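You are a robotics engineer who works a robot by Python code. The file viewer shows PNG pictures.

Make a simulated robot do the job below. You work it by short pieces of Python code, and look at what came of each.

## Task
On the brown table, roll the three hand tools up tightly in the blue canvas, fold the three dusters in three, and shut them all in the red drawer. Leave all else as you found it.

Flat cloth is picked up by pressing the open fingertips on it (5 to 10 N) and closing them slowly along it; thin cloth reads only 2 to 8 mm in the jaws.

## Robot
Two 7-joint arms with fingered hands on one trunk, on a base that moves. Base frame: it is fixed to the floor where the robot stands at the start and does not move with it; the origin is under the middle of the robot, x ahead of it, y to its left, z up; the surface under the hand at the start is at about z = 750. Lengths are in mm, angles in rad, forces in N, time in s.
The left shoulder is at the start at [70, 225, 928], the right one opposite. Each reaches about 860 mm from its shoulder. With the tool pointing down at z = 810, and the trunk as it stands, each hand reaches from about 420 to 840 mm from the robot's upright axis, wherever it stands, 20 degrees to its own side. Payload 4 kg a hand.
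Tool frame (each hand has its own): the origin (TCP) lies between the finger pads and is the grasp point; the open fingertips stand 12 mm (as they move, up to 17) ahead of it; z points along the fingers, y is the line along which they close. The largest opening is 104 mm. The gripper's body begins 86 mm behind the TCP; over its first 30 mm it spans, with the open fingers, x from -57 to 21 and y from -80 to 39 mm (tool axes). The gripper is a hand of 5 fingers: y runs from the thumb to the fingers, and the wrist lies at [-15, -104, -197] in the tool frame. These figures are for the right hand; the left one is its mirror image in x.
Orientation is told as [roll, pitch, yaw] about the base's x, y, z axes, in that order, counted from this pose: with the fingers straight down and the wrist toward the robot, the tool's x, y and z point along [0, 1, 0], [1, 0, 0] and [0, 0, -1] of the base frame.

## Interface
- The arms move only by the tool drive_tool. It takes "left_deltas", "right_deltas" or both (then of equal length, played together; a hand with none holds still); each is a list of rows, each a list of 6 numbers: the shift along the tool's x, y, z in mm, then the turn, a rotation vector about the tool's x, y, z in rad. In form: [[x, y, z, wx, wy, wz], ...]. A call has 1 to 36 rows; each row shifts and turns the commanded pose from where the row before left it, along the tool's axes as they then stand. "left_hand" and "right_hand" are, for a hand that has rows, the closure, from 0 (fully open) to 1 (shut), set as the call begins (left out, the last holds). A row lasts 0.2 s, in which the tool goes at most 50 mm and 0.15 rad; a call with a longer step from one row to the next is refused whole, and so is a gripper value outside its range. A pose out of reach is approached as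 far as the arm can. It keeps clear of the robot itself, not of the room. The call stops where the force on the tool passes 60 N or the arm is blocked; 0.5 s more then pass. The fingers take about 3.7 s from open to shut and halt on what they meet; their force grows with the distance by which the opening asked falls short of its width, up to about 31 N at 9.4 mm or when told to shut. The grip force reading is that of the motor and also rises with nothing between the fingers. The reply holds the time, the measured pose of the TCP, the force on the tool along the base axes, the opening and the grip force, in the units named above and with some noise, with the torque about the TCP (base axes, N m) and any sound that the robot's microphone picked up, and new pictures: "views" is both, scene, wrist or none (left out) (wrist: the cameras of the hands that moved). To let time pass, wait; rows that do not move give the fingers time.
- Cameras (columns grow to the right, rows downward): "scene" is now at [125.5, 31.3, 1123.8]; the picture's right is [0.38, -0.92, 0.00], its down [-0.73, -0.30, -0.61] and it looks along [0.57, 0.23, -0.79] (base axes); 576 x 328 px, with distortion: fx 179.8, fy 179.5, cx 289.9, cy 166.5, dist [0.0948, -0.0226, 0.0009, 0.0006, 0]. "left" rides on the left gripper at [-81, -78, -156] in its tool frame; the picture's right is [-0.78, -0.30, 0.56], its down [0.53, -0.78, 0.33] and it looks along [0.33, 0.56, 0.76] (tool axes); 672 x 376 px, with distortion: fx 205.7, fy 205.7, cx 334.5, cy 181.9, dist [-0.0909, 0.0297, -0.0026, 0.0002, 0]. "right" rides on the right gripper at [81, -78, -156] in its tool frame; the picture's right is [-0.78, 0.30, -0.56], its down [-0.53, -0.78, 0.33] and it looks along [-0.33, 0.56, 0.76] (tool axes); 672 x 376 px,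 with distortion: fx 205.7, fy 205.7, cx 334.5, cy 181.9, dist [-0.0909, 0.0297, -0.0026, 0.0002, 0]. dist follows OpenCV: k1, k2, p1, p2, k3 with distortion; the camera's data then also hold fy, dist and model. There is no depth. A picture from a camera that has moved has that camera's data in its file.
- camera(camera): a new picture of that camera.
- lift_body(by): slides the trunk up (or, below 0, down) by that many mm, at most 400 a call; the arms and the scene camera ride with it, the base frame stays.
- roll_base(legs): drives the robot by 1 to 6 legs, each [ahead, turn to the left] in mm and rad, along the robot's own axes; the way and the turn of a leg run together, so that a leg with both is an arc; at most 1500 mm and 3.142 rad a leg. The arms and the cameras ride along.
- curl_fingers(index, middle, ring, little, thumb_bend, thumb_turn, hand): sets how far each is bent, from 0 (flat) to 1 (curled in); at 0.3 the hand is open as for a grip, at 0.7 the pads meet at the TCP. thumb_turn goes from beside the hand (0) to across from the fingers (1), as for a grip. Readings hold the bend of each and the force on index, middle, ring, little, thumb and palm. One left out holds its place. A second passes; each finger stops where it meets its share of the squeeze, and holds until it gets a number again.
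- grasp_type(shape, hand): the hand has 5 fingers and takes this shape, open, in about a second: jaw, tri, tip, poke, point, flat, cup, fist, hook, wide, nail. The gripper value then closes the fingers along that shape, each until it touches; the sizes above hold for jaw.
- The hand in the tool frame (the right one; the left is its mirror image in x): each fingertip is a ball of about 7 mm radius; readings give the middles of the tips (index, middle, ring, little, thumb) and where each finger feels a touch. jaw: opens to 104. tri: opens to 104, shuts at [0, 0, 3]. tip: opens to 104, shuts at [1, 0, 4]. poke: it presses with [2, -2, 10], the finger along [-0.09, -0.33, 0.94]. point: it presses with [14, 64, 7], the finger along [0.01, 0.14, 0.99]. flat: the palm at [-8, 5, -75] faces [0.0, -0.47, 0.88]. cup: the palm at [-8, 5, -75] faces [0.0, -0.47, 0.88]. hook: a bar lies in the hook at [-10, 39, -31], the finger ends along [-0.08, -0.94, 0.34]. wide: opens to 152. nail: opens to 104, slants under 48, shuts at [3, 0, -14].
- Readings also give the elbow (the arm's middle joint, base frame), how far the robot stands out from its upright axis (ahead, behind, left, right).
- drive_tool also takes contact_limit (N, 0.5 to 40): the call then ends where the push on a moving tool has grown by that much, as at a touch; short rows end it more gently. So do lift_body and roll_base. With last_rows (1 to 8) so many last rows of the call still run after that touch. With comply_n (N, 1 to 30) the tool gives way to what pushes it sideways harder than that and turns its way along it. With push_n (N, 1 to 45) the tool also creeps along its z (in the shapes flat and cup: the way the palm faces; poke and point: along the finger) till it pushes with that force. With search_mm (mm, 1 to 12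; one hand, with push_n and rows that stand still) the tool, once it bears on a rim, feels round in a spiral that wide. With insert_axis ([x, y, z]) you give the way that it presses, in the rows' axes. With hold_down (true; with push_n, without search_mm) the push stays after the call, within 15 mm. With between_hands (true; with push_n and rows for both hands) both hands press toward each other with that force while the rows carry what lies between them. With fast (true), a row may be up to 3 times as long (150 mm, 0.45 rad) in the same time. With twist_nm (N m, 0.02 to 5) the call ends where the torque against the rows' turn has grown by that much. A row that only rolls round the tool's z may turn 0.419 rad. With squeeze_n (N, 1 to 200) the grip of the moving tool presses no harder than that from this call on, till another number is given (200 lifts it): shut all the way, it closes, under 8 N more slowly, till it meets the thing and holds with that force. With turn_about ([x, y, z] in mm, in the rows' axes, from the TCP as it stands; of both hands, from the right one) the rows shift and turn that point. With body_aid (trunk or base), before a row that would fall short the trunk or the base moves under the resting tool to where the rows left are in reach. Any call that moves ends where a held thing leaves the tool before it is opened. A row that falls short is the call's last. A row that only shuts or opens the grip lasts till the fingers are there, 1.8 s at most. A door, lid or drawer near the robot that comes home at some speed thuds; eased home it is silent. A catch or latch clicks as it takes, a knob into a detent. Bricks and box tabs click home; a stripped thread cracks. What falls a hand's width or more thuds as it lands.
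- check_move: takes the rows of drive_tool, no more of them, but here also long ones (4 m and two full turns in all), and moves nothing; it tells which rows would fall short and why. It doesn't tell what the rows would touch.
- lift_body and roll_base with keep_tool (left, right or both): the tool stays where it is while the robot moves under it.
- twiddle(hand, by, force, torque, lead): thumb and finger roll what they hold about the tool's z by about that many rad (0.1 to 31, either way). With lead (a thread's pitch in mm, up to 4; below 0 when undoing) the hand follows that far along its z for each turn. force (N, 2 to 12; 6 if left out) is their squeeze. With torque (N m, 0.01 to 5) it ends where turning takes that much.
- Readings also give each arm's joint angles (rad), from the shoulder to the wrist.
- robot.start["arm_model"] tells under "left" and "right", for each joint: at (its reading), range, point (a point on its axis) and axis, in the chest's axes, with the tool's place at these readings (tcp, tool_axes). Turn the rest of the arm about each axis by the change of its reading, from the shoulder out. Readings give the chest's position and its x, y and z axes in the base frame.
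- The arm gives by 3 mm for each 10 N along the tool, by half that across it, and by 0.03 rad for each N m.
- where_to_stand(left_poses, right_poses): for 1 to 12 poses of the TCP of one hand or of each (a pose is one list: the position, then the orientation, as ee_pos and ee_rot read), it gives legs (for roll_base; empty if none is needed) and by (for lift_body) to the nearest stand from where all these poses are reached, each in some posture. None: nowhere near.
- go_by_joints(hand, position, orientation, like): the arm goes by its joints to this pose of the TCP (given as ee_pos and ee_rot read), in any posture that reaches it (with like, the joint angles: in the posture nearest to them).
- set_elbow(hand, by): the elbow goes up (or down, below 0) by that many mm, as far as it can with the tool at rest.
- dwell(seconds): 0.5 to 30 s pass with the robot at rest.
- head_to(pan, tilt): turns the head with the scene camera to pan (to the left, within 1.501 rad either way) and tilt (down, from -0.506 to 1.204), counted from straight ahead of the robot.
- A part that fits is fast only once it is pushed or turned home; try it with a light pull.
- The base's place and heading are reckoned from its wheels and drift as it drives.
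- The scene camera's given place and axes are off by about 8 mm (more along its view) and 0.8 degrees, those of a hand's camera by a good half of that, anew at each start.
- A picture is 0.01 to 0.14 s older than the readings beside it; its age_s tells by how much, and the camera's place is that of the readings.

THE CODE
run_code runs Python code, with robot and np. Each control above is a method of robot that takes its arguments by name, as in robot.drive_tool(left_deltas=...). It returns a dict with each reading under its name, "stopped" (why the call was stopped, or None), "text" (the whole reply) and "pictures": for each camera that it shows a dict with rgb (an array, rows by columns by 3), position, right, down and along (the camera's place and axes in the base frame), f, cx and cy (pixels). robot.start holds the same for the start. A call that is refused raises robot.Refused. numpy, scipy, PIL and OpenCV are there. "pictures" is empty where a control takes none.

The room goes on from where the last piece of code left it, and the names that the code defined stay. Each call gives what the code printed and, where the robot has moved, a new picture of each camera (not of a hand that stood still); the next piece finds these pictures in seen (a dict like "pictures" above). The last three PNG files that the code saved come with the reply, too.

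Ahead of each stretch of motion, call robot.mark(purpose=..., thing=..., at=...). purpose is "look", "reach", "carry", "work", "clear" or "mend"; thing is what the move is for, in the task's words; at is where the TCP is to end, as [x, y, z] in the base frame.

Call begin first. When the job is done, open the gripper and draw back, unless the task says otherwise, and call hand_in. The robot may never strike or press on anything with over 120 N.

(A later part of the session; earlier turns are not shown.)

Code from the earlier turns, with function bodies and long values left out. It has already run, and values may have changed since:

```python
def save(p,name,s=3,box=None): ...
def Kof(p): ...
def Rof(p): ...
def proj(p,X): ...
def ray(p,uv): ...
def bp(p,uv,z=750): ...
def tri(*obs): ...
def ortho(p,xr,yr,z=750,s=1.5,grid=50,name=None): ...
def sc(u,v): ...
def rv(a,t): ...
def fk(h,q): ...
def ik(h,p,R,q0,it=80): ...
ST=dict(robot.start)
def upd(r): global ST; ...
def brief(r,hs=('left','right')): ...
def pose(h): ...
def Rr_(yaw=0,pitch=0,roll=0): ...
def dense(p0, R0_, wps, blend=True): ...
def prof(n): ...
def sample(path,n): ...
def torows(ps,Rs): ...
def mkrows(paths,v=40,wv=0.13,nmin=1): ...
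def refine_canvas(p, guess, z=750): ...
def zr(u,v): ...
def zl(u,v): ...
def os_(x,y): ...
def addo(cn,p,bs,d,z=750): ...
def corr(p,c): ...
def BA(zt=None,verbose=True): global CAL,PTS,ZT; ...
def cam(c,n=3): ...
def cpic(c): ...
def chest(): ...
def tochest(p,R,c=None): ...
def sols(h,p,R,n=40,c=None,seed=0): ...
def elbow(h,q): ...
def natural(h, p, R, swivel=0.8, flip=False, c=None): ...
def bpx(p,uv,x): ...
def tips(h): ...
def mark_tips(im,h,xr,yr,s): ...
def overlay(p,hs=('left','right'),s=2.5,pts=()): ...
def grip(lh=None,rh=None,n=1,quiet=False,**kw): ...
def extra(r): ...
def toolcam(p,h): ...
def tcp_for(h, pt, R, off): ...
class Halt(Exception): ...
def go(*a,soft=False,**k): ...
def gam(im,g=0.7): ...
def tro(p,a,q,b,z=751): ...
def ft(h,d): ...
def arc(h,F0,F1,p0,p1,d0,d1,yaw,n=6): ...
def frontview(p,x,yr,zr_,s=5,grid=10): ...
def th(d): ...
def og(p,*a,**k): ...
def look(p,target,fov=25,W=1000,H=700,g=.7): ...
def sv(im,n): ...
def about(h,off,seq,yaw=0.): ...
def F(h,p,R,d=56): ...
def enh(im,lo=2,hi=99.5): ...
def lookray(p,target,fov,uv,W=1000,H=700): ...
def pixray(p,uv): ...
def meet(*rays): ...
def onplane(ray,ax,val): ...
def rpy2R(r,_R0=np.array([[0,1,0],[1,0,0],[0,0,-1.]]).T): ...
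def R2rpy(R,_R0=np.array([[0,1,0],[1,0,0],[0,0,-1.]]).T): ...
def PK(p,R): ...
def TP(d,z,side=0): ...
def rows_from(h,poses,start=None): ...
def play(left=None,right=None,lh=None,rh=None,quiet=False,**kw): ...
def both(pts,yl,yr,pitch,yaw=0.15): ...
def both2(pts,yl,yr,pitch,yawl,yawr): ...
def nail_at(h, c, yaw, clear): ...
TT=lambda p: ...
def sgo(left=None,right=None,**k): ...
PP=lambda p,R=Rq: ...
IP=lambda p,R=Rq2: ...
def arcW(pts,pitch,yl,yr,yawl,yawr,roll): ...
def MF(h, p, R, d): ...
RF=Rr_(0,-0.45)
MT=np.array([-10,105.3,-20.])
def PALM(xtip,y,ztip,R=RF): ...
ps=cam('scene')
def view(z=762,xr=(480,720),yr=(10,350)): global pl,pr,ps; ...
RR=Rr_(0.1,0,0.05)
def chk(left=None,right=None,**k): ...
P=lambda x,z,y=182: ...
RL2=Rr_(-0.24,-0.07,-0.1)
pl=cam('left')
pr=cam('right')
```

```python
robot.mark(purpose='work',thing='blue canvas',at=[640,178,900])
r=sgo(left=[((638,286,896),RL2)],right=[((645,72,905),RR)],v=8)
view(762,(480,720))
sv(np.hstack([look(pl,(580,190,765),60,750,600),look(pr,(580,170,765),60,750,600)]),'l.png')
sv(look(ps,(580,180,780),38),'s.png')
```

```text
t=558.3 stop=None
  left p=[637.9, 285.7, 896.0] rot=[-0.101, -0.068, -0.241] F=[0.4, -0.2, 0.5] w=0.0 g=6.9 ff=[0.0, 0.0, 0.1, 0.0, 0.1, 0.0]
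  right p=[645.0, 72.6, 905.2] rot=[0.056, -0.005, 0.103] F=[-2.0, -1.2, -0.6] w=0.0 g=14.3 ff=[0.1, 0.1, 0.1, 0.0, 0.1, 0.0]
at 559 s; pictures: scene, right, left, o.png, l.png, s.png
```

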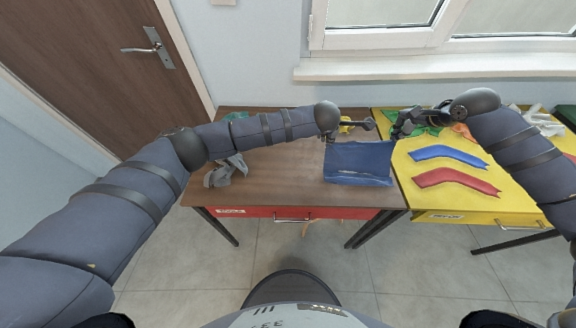

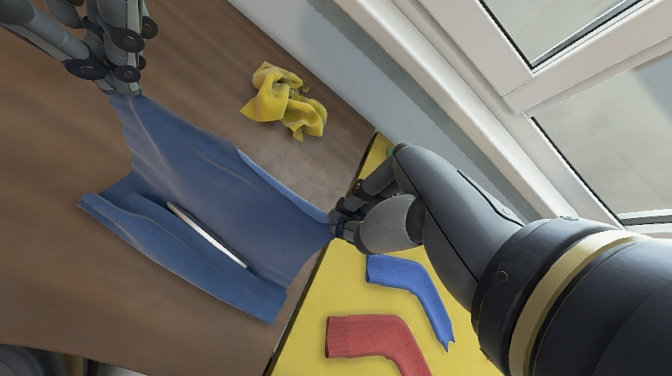

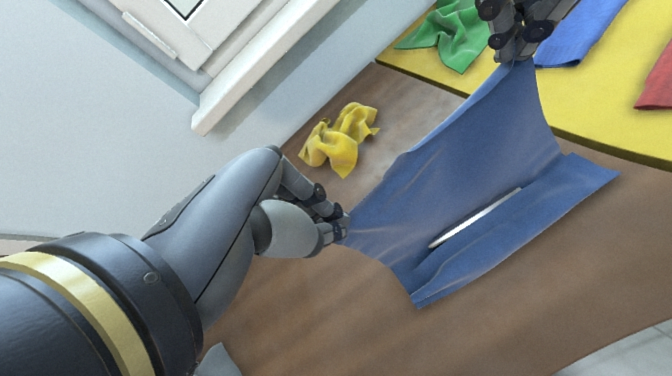

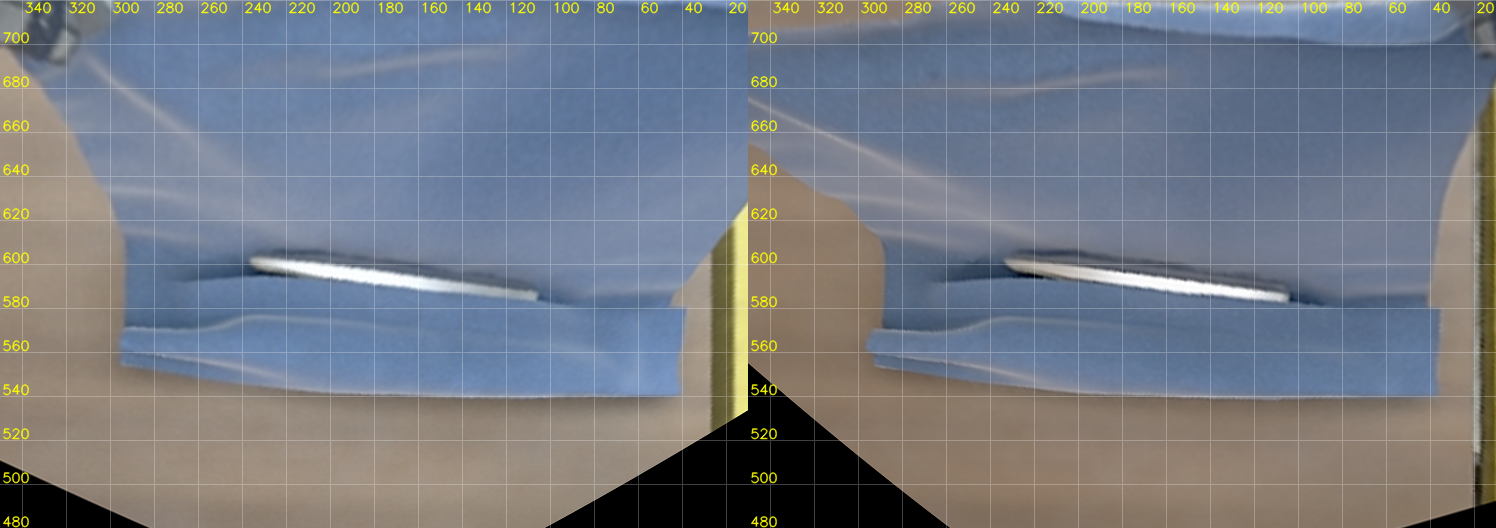

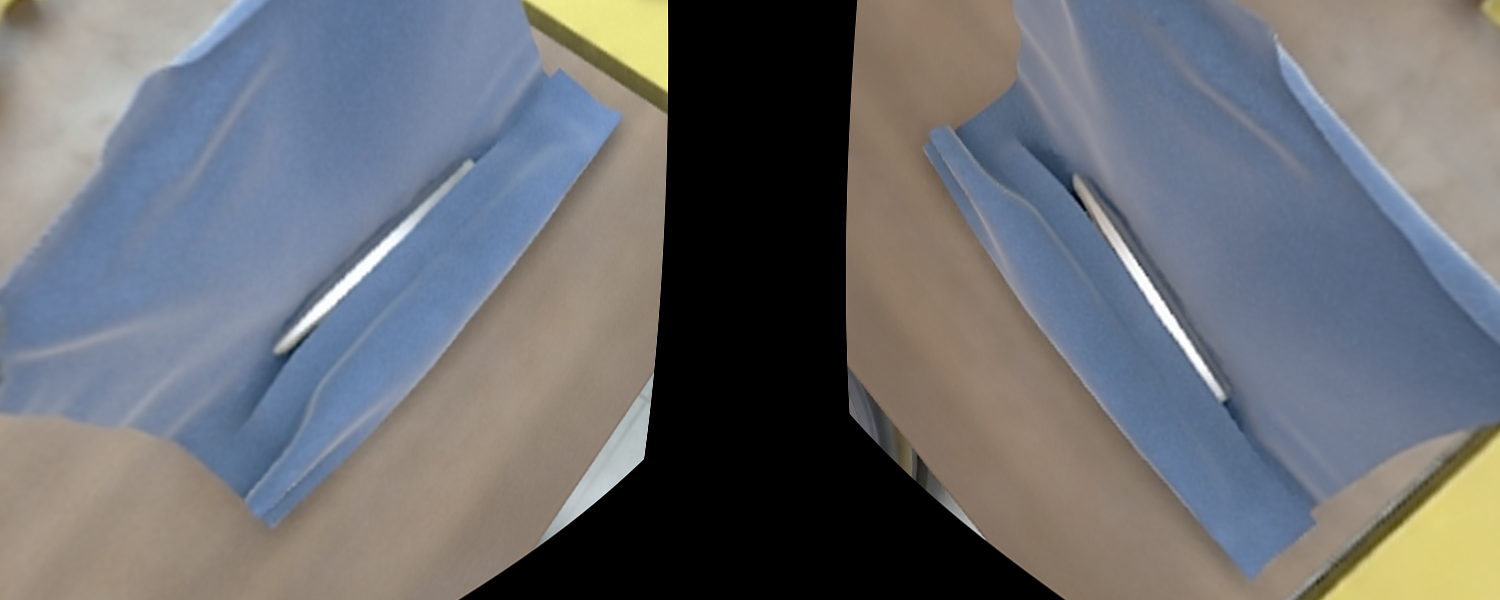

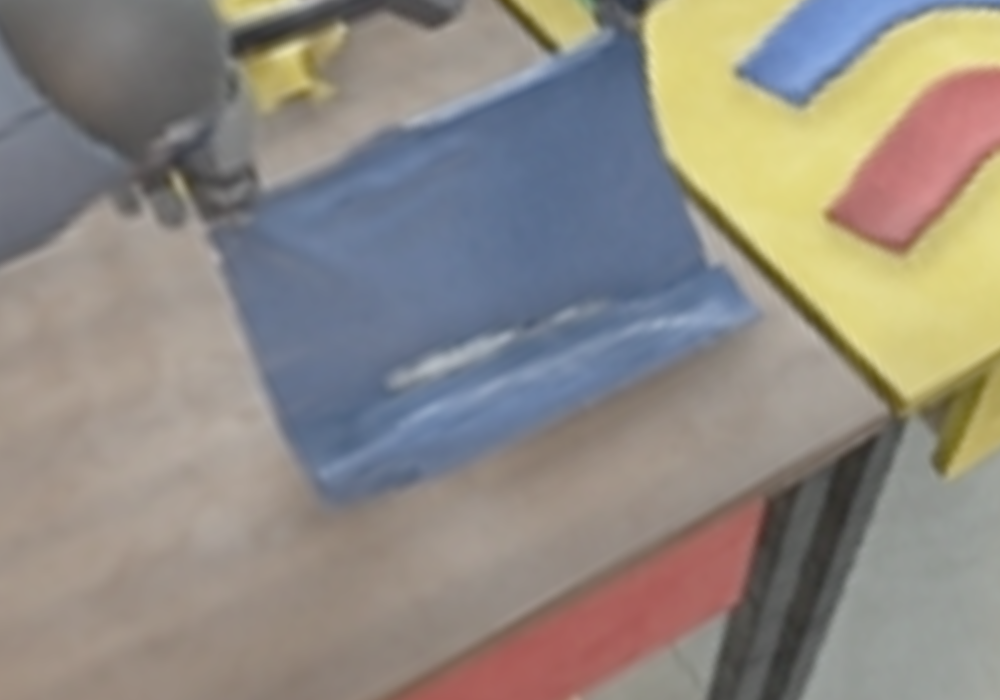

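```python
def inv(L,th0,th,c=(583,757),r=8):
    # end of a string of free length L at angle th0, wound on to angle th round circle c
    l=L-r*(th-th0)
    t=np.array([c[0]+r*np.sin(th),c[1]-r*np.cos(th)])
    return t+l*np.array([np.cos(th),np.sin(th)])
th0=np.radians(70)
angs=[80,95,110,125,140,155,168]
pit=[-0.08,-0.15,-0.25,-0.35,-0.45,-0.55,-0.6]
sl=[0,1,2,3,4,5,6]
Lw=[];Rw=[]
for a,p,s in zip(angs,pit,sl):
    l=inv(152-s,th0,np.radians(a)); rr=inv(158-s,th0,np.radians(a))
    Lw.append(((l[0],286,l[1]),Rr_(-0.22,p,-0.08))); Rw.append(((rr[0],72,rr[1]),Rr_(0.1,p,0.05)))
    print(l.round(),rr.round())
print(chk(left=Lw,right=Rw,v=16))
```

```text
[617. 904.] [618. 910.]
[578. 905.] [578. 911.]
[541. 895.] [539. 901.]
[508. 877.] [505. 882.]
[482. 852.] [478. 856.]
[464. 821.] [458. 824.]
[455. 792.] [449. 794.]
every row is in reach
at 559 s; pictures: scene
```

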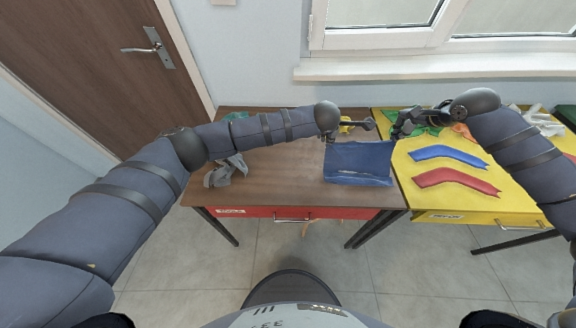

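```python
robot.mark(purpose='work',thing='blue canvas',at=[452,179,793])
r=sgo(left=Lw[:2],right=Rw[:2],v=12)
view(762,(480,720))
sv(np.hstack([look(pl,(570,190,765),55,750,600),look(pr,(570,170,765),55,750,600)]),'l.png')
sv(look(ps,(570,180,780),38),'s.png')
```

```text
t=560.8 stop=None
  left p=[577.7, 285.7, 905.0] rot=[-0.075, -0.152, -0.22] F=[0.2, -0.1, -0.1] w=0.0 g=6.8 ff=[0.0, 0.1, 0.0, 0.1, 0.1, 0.1]
  right p=[578.2, 72.9, 911.3] rot=[0.052, -0.143, 0.094] F=[-0.6, 0.3, 0.6] w=0.0 g=13.8 ff=[0.0, 0.0, 0.1, 0.0, 0.0, 0.0]
at 561 s; pictures: scene, right, left, o.png, l.png, s.png
```

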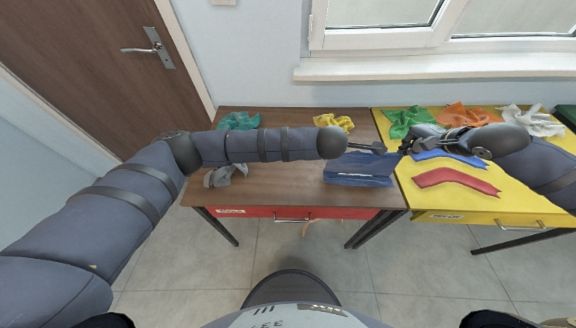

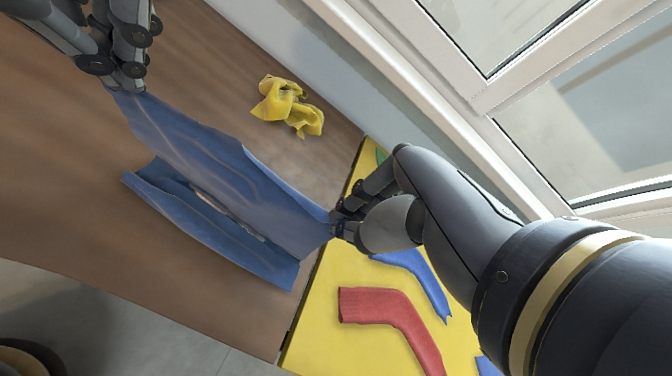

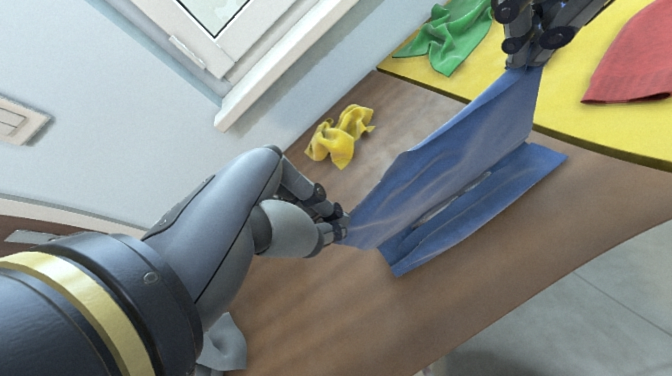

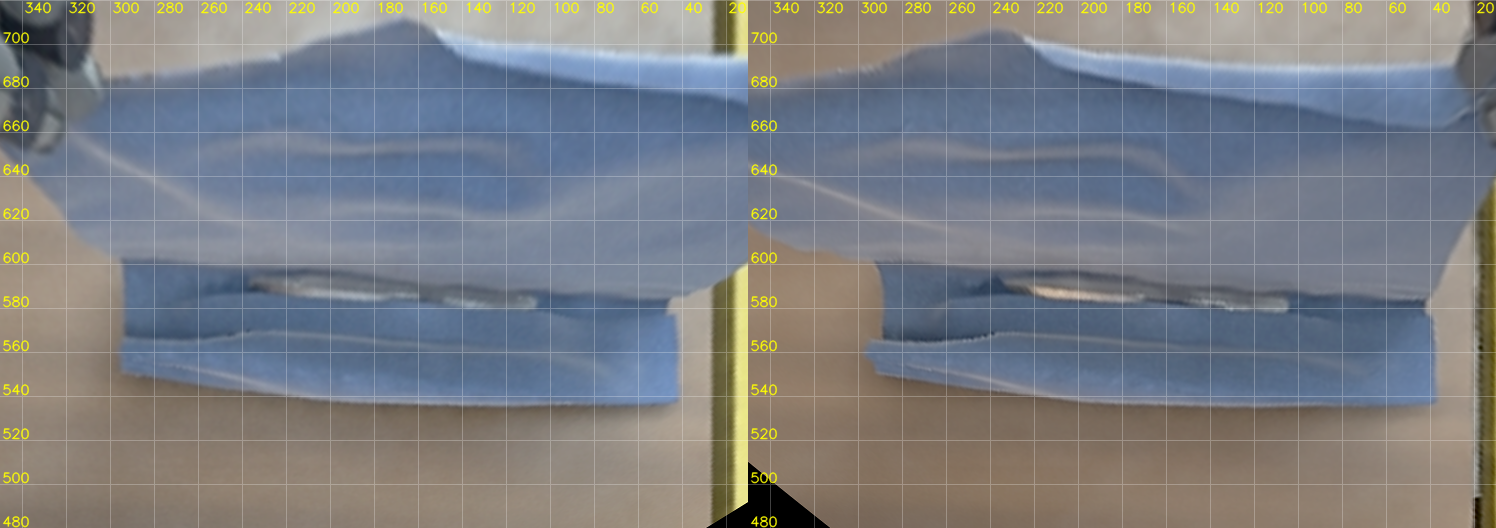

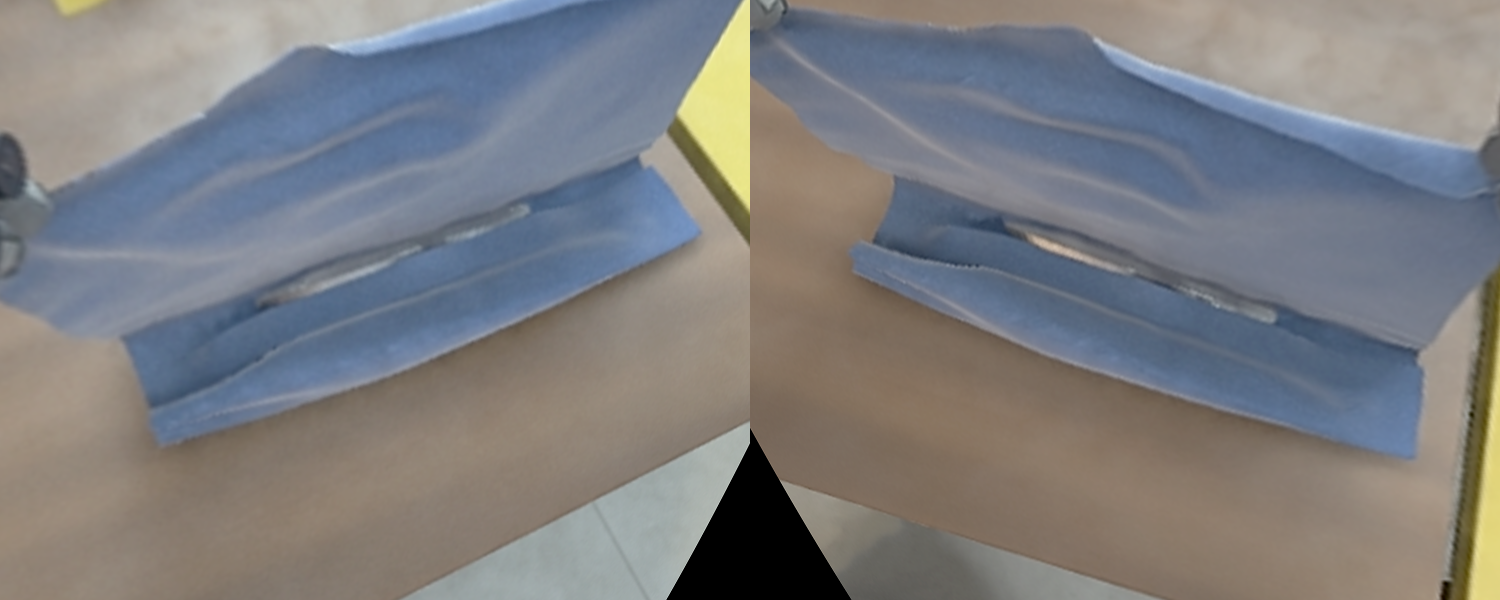

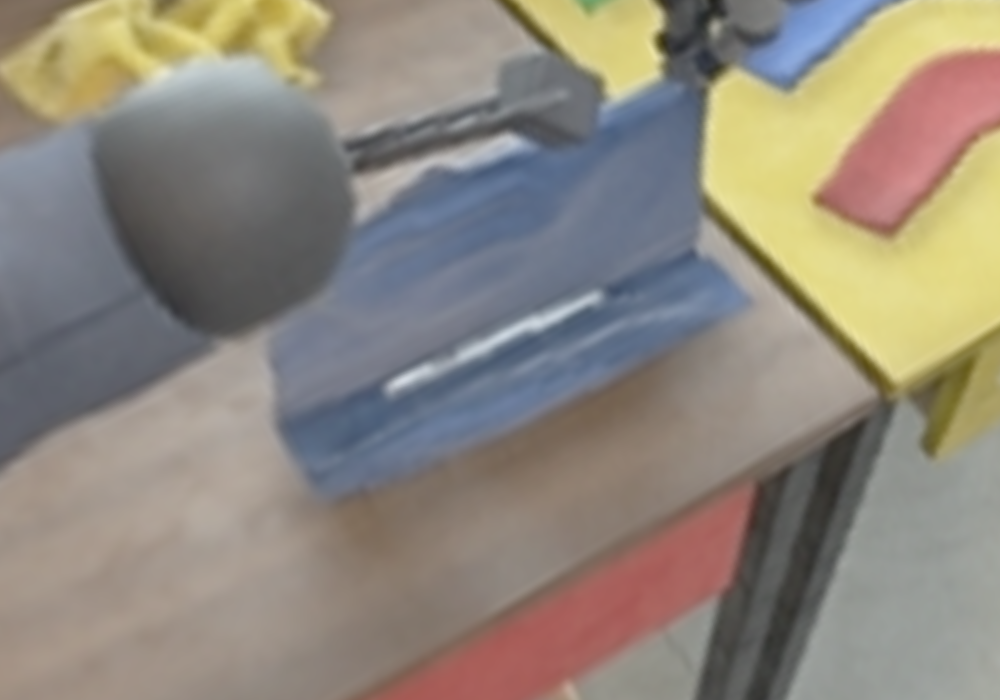

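```python
r=sgo(left=Lw[2:],right=Rw[2:],v=16)
view(765,(440,680))
sv(np.hstack([look(pl,(540,190,765),55,750,600),look(pr,(540,170,765),55,750,600)]),'l.png')
sv(look(ps,(540,180,780),38),'s.png')
```

```text
t=564.6 stop=None
  left p=[455.5, 285.3, 791.2] rot=[-0.082, -0.602, -0.216] F=[2.4, 0.5, 0.5] w=0.0 g=7.5 ff=[0.0, 0.0, 0.1, 0.0, 0.0, 0.1]
  right p=[449.8, 70.4, 792.7] rot=[0.045, -0.606, 0.106] F=[-2.4, -0.4, 1.5] w=0.0 g=14.2 ff=[0.0, 0.0, 0.0, 0.1, 0.0, 0.1]
at 565 s; pictures: scene, right, left, o.png, l.png, s.png
```

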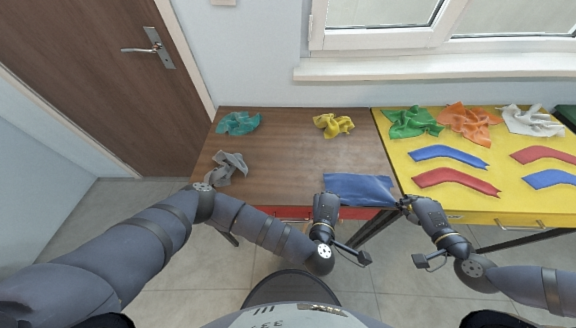

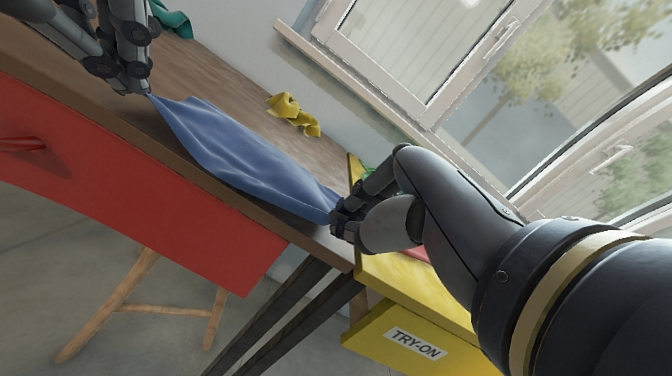

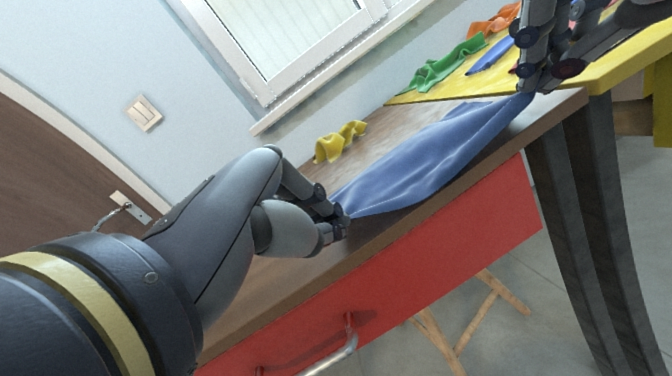

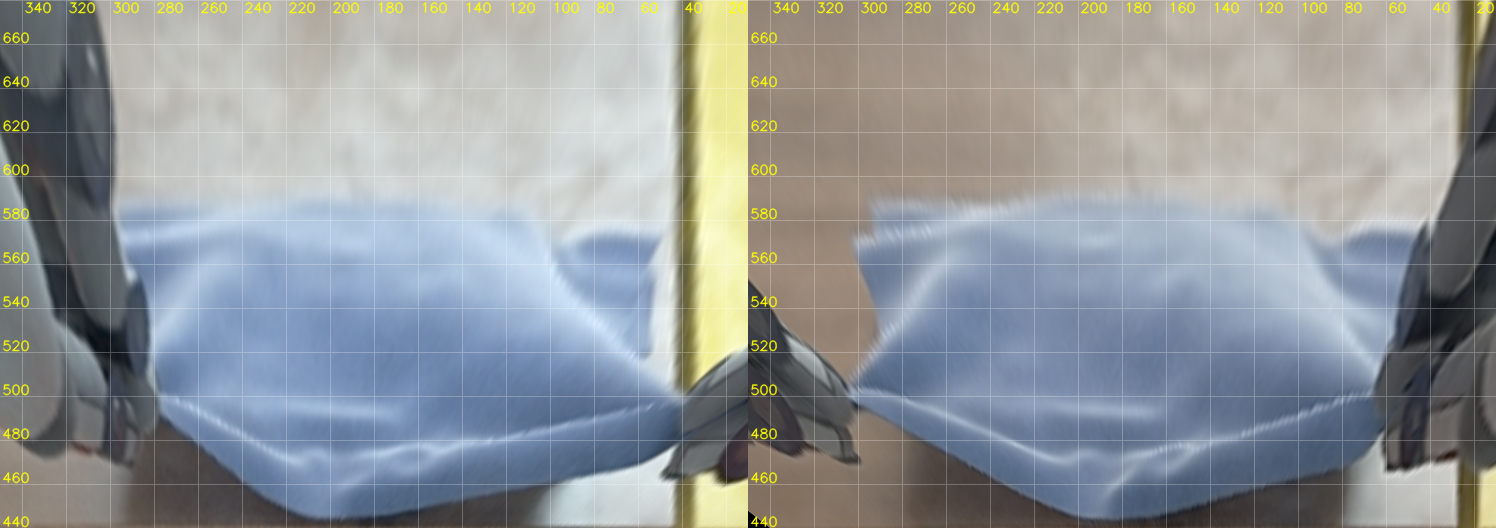

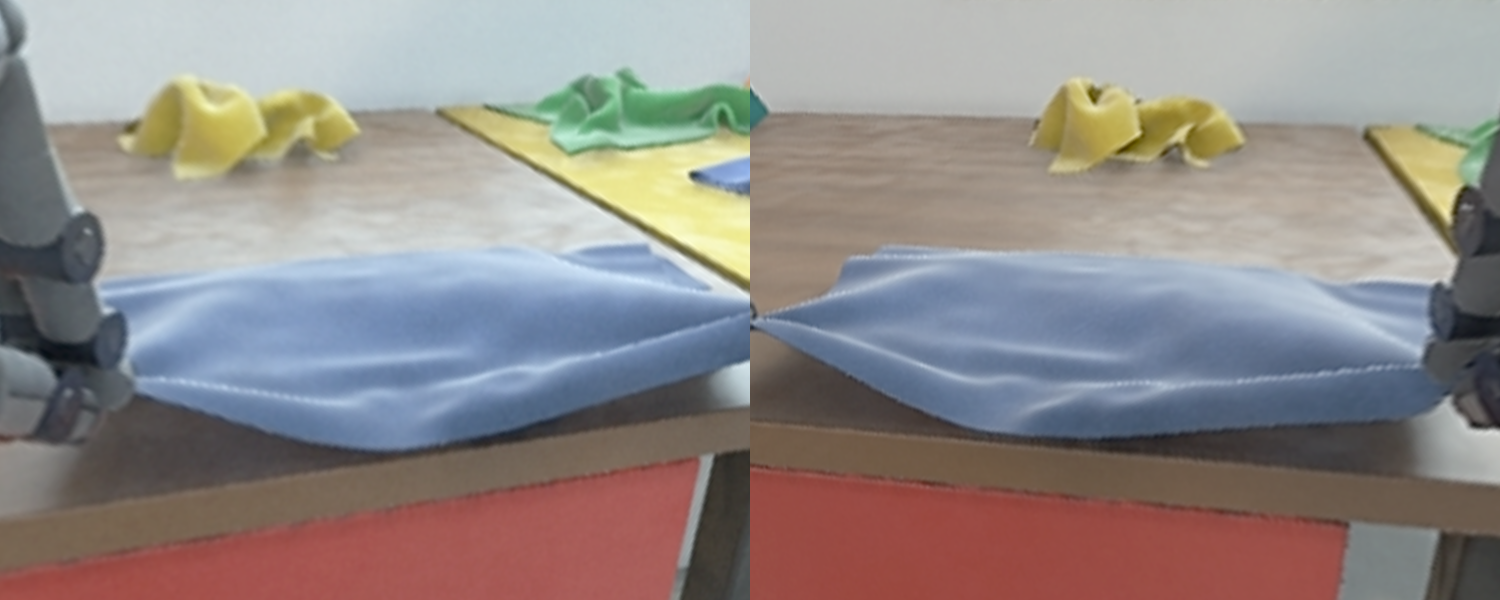

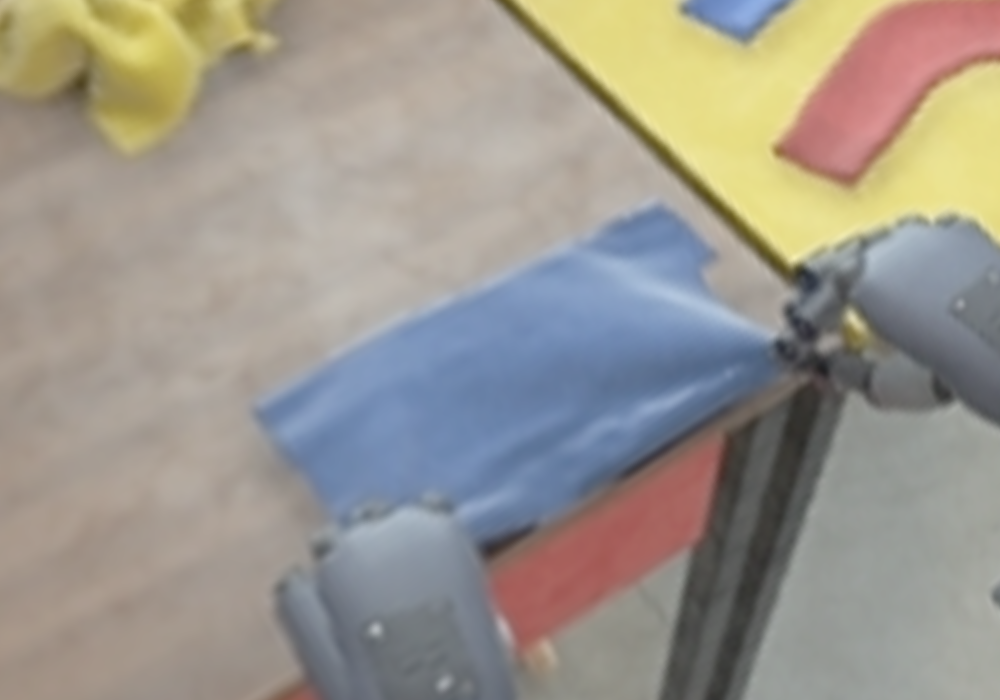

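```python
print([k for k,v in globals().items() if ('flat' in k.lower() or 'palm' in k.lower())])
RLp=Rr_(-0.22,-0.6,-0.08);RRp=Rr_(0.1,-0.6,0.05)
r=sgo(left=[((447,287,768),RLp)],right=[((441,71,768),RRp)],v=8)
robot.mark(purpose='clear',thing='blue canvas',at=[410,180,775])
print(chk(left=[((440,287,762),RLp),((415,290,762),RLp),((400,300,800),RLp)],right=[((434,71,762),RRp),((410,71,762),RRp),((400,71,800),RRp)]))
r=grip(lh=0.7,rh=0.7,n=3,squeeze_n=200)
view(762,(420,660))
sv(np.hstack([look(pl,(500,190,760),60,750,600),look(pr,(500,170,760),60,750,600)]),'l.png')
sv(look(ps,(520,180,760),38),'s.png')
```

```text
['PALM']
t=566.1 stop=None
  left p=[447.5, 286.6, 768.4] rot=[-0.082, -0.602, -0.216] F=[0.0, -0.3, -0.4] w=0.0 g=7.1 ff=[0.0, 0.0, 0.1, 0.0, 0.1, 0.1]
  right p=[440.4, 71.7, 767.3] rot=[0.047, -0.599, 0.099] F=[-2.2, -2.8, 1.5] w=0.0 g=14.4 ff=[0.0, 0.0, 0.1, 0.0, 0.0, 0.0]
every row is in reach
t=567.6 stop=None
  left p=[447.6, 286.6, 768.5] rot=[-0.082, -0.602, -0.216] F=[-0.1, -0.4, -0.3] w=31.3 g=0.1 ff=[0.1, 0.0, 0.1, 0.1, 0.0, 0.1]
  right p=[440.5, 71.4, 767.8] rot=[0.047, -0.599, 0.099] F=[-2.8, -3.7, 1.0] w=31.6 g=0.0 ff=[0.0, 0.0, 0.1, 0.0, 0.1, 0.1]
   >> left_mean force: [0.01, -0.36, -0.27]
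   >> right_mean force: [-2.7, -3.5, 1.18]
at 568 s; pictures: scene, right, left, o.png, l.png, s.png
```

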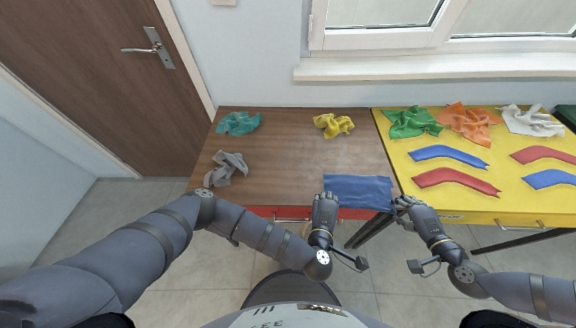

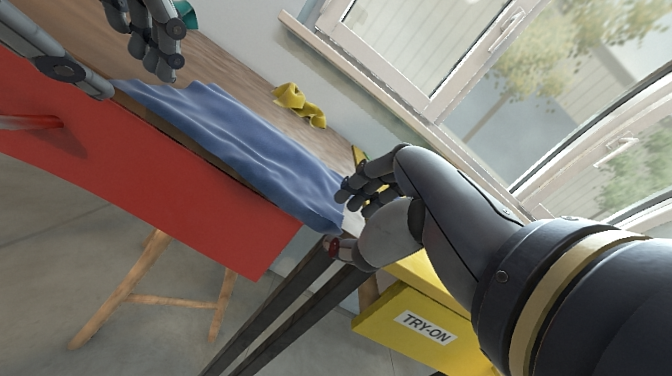

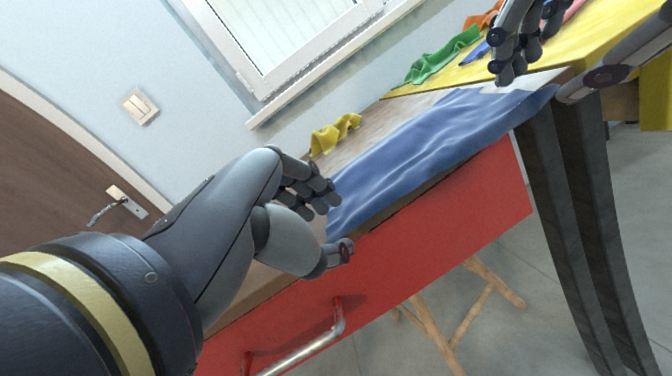

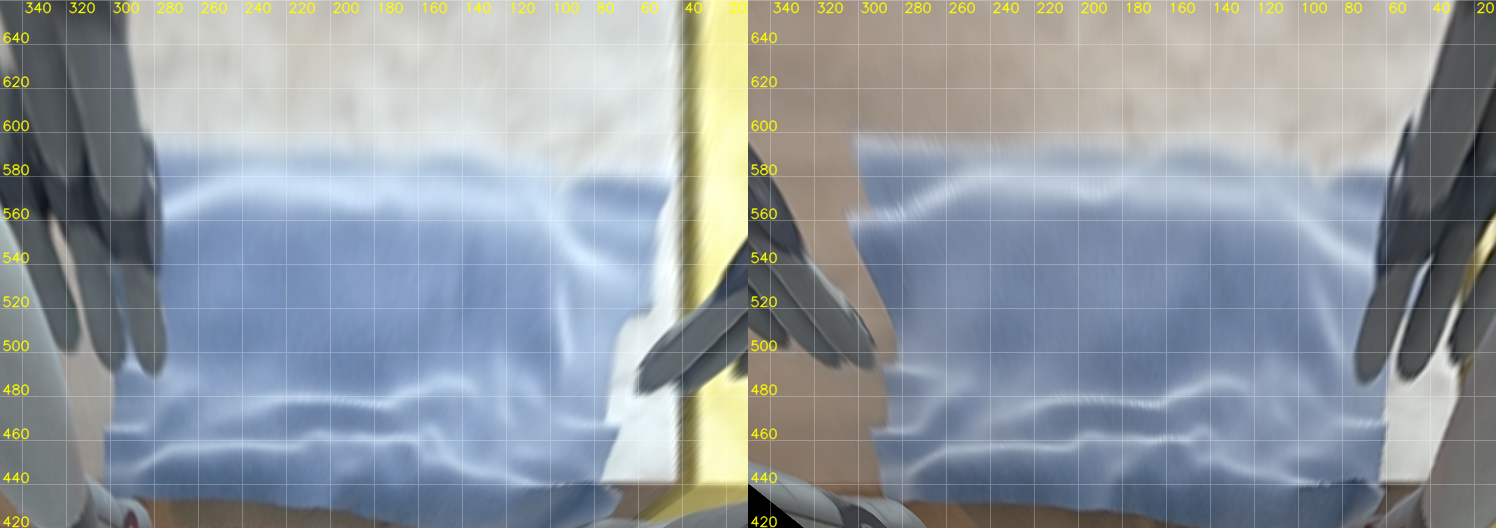

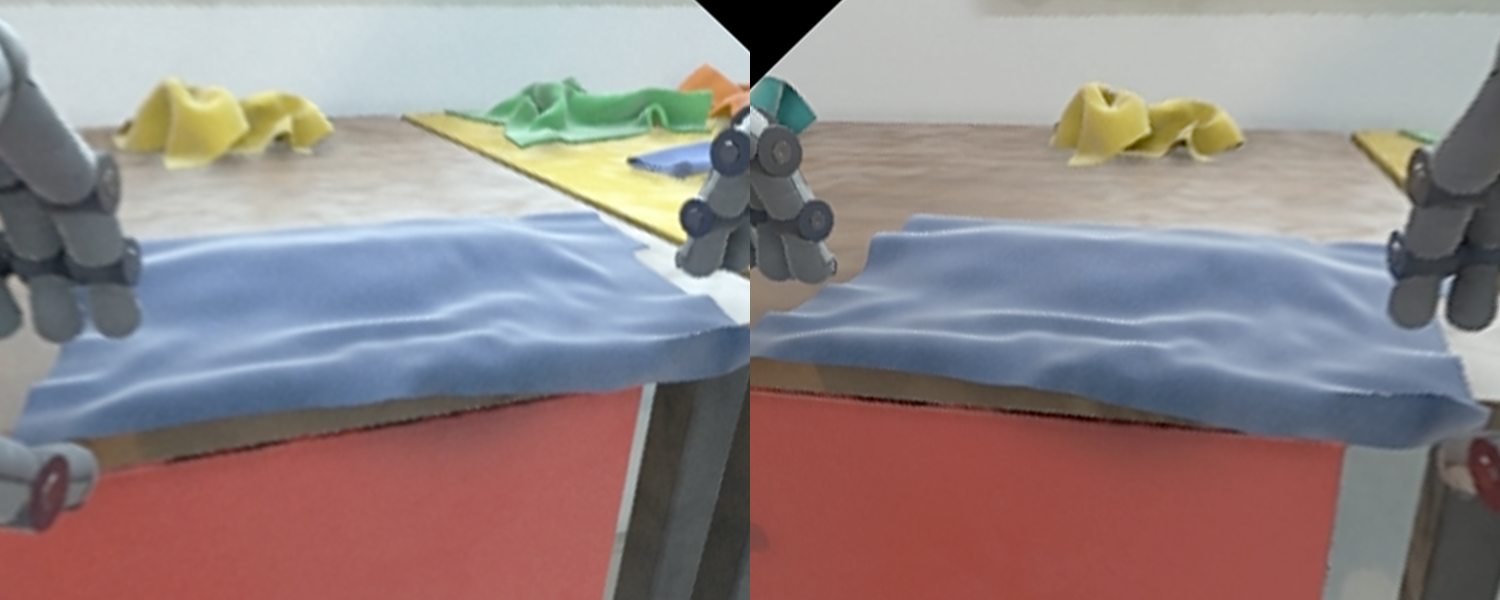

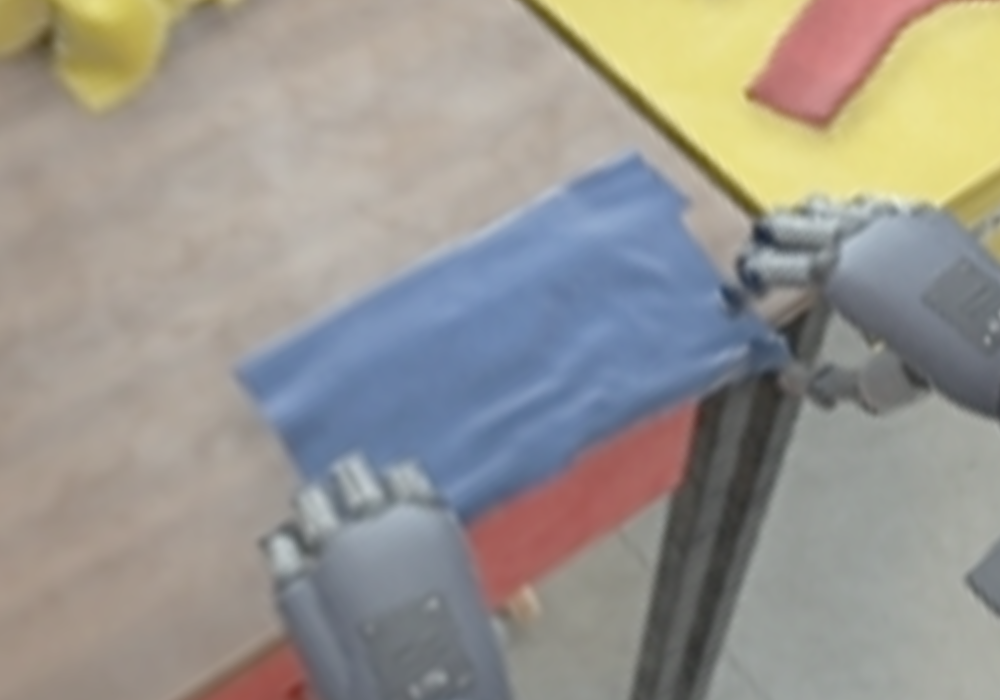

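```python
print(PALM)
def campose(h,p,R):
    o=np.array([-81 if h=='left' else 81,-78,-156.]);a=np.array([0.33 if h=='left' else -0.33,0.56,0.76])
    return (np.array(p)+R@o).round(),(R@a).round(2)
for p,yaw,pit in [((560,400,800),-1.3,-0.7),((540,420,800),-1.0,-0.7),((560,420,800),-1.5,-0.8),((560,400,790),-1.2,-0.8)]:
    R=Rr_(yaw,pit,0)
    print(p,yaw,pit,campose('left',p,R),chk(left=[((425,295,775),RLp),((440,370,830),Rr_(-0.6,-0.65,0)),(p,R)])[:150])
```

```text
<function PALM at 0x7fb0f25be660>
(560, 400, 800) -1.3 -0.7 (array([439., 533., 869.]), array([ 0.56, -0.8 , -0.22])) every row is in reach
(540, 420, 800) -1.0 -0.7 (array([385., 511., 869.]), array([ 0.77, -0.59, -0.22])) every row is in reach
(560, 420, 800) -1.5 -0.8 (array([467., 580., 853.]), array([ 0.4 , -0.91, -0.13])) every row is in reach
(560, 400, 790) -1.2 -0.8 (array([424., 526., 843.]), array([ 0.65, -0.75, -0.13])) every row is in reach
at 568 s; pictures: scene
```

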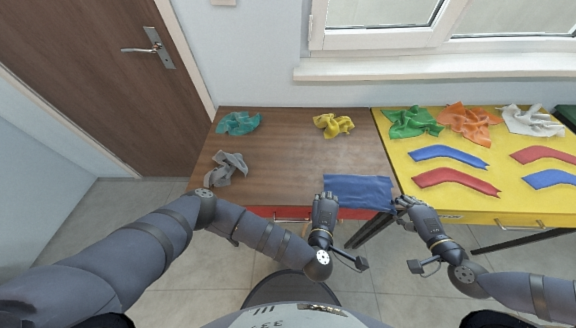

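```python
robot.mark(purpose='clear',thing='blue canvas',at=[630,385,815])
RO=Rr_(-1.3,-0.55,0)
r=sgo(left=[((428,292,778),RLp),((470,360,830),Rr_(-0.6,-0.58,0)),((630,385,815),RO)],right=[((420,71,778),RRp),((430,110,810),Rr_(0.05,-0.52,0.02)),((440,160,820),Rr_(0,-0.45,0))],v=35)
r=upd(robot.grasp_type(shape='flat',hand='right'))
print(ST['right_bend'],ST['right_fingertips'])
pl=cam('left');pr=cam('right');ps=cam('scene')
sv(np.hstack([look(pl,(540,230,760),40,750,600),look(pr,(540,200,760),65,750,600)]),'l.png')
sv(np.hstack([og(pr,(420,660),(10,350),760,2.2,20),og(ps,(420,660),(10,350),760,2.2,20)]),'o.png')
```

```text
t=570.6 stop=None
  left p=[630.0, 385.6, 814.9] rot=[-0.002, -0.548, -1.3] F=[1.6, 0.6, 0.2] w=31.3 g=0.1 ff=[0.0, 0.1, 0.0, 0.0, 0.0, 0.0]
  right p=[440.4, 159.9, 820.8] rot=[0.003, -0.447, 0.0] F=[-0.9, -1.1, -0.1] w=31.6 g=0.0 ff=[0.1, 0.1, 0.0, 0.1, 0.0, 0.0]
[0.02, 0.04, 0.05, 0.07, 0.33, 0.21] [[10.8, 93.5, -22.2], [-10.2, 99.8, -12.8], [-31.4, 92.5, -17.4], [-53.9, 71.6, -32.3], [43.5, 53.7, -46.3]]
at 571 s; pictures: scene, right, left, l.png, o.png
```

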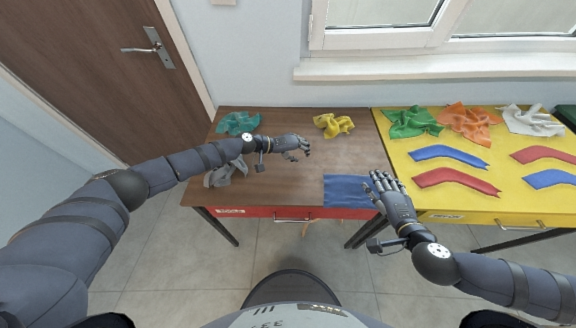

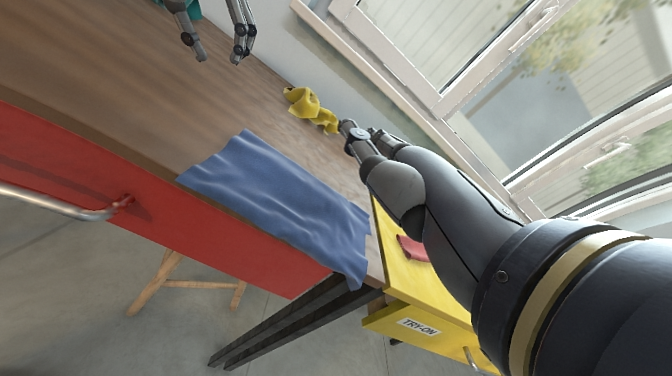

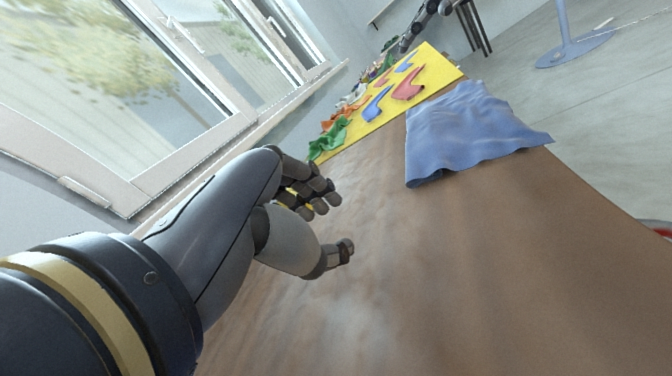

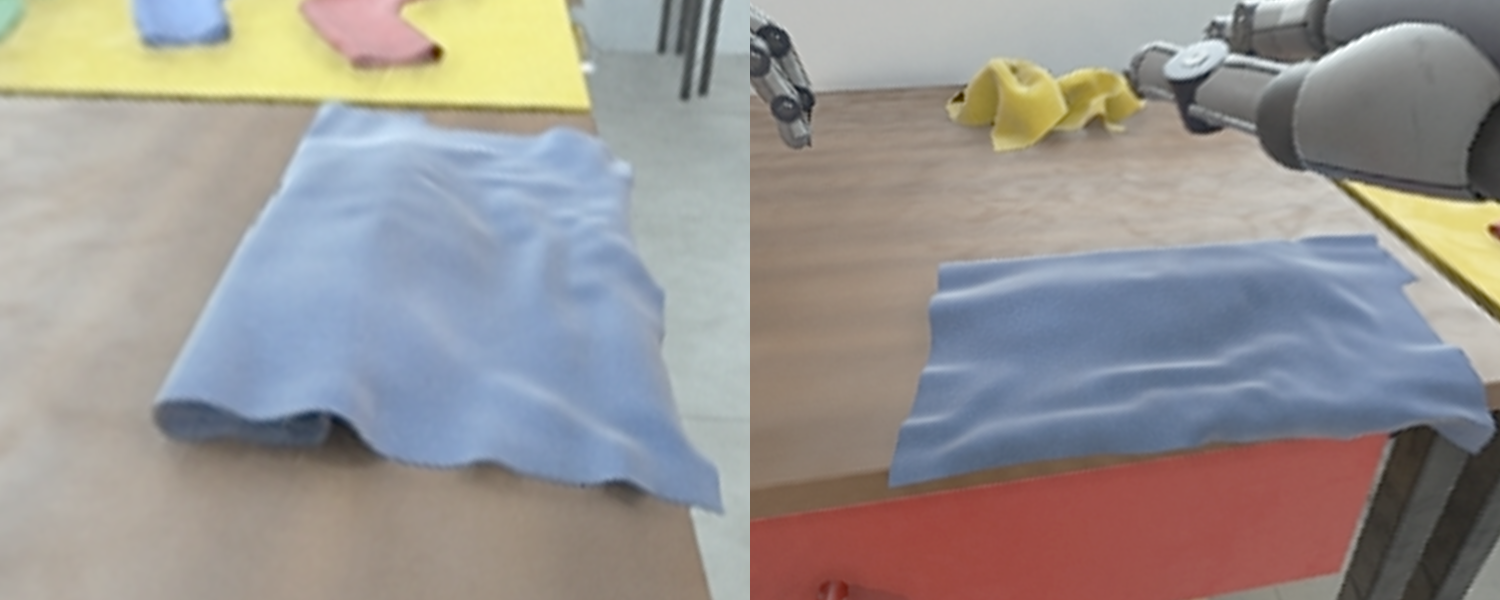

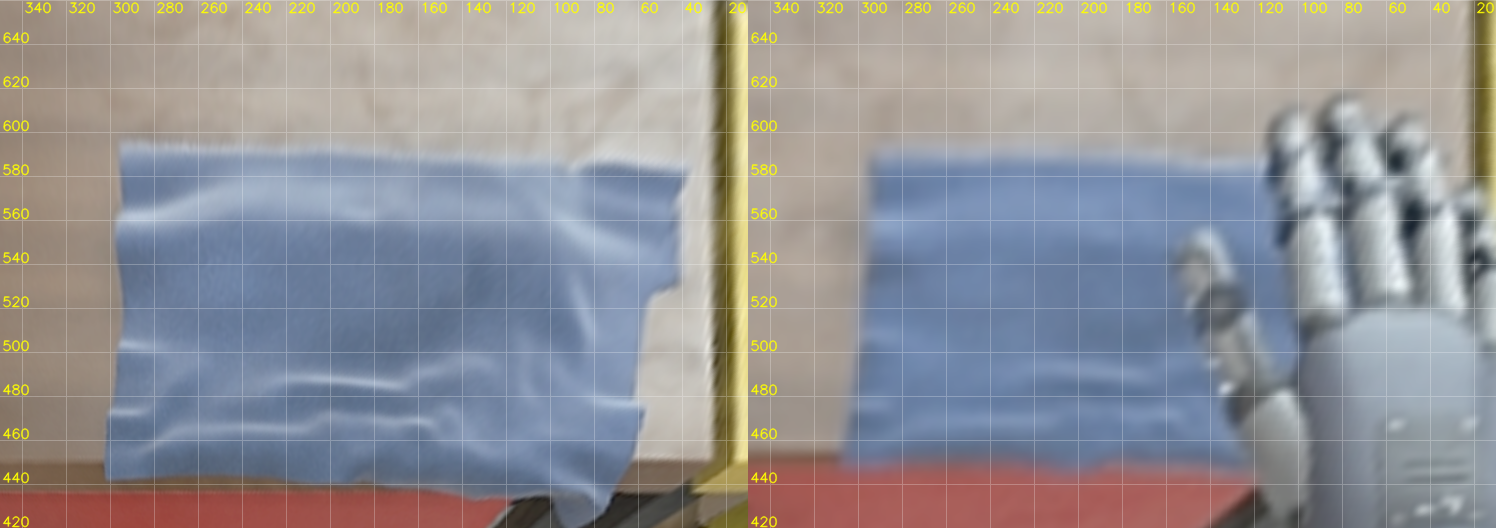

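```python
print(MT,R2rpy(RF) if 'R2rpy' in globals() else RF)
robot.mark(purpose='reach',thing='blue canvas',at=[470,185,768])
RF=Rr_(0,-0.42,0); MT=np.array([-10.2,101,-15.])
print(chk(right=[PALM(558,176,800,RF),PALM(558,176,775,RF),PALM(700,176,770,RF),PALM(800,176,770,RF)]))
r=sgo(right=[PALM(556,176,815,RF),PALM(558,176,790,RF)],v=25)
print(ST['right_bend'],ST['right_fingertips']);print(tips('right').round(1))
pl=cam('left');pr=cam('right')
sv(np.hstack([look(pl,(530,200,770),40,750,600),look(pr,(540,200,770),65,750,600)]),'l.png')
```

```text
[-10.  105.3 -20. ] [ 0.   -0.45  0.  ]
every row is in reach
t=573.1 stop=None
  right p=[472.5, 186.7, 734.6] rot=[0.003, -0.424, 0.002] F=[-0.2, -1.5, -0.8] w=96.1 g=0.0 ff=[0.0, 0.0, 0.0, 0.1, 0.0, 0.0]
[0.01, 0.0, 0.0, 0.0, 0.7, 0.0] [[11.7, 96.1, -24.2], [-11.0, 106.3, -20.0], [-33.0, 97.9, -23.4], [-55.1, 75.7, -36.9], [40.8, 56.0, -46.9]]
[[550.1 198.5 796.2]
 [561.2 175.8 796.5]
 [552.2 153.8 796.1]
 [526.5 131.6 799.2]
 [504.1 227.4 800.5]]
at 573 s; pictures: scene, right, l.png
```

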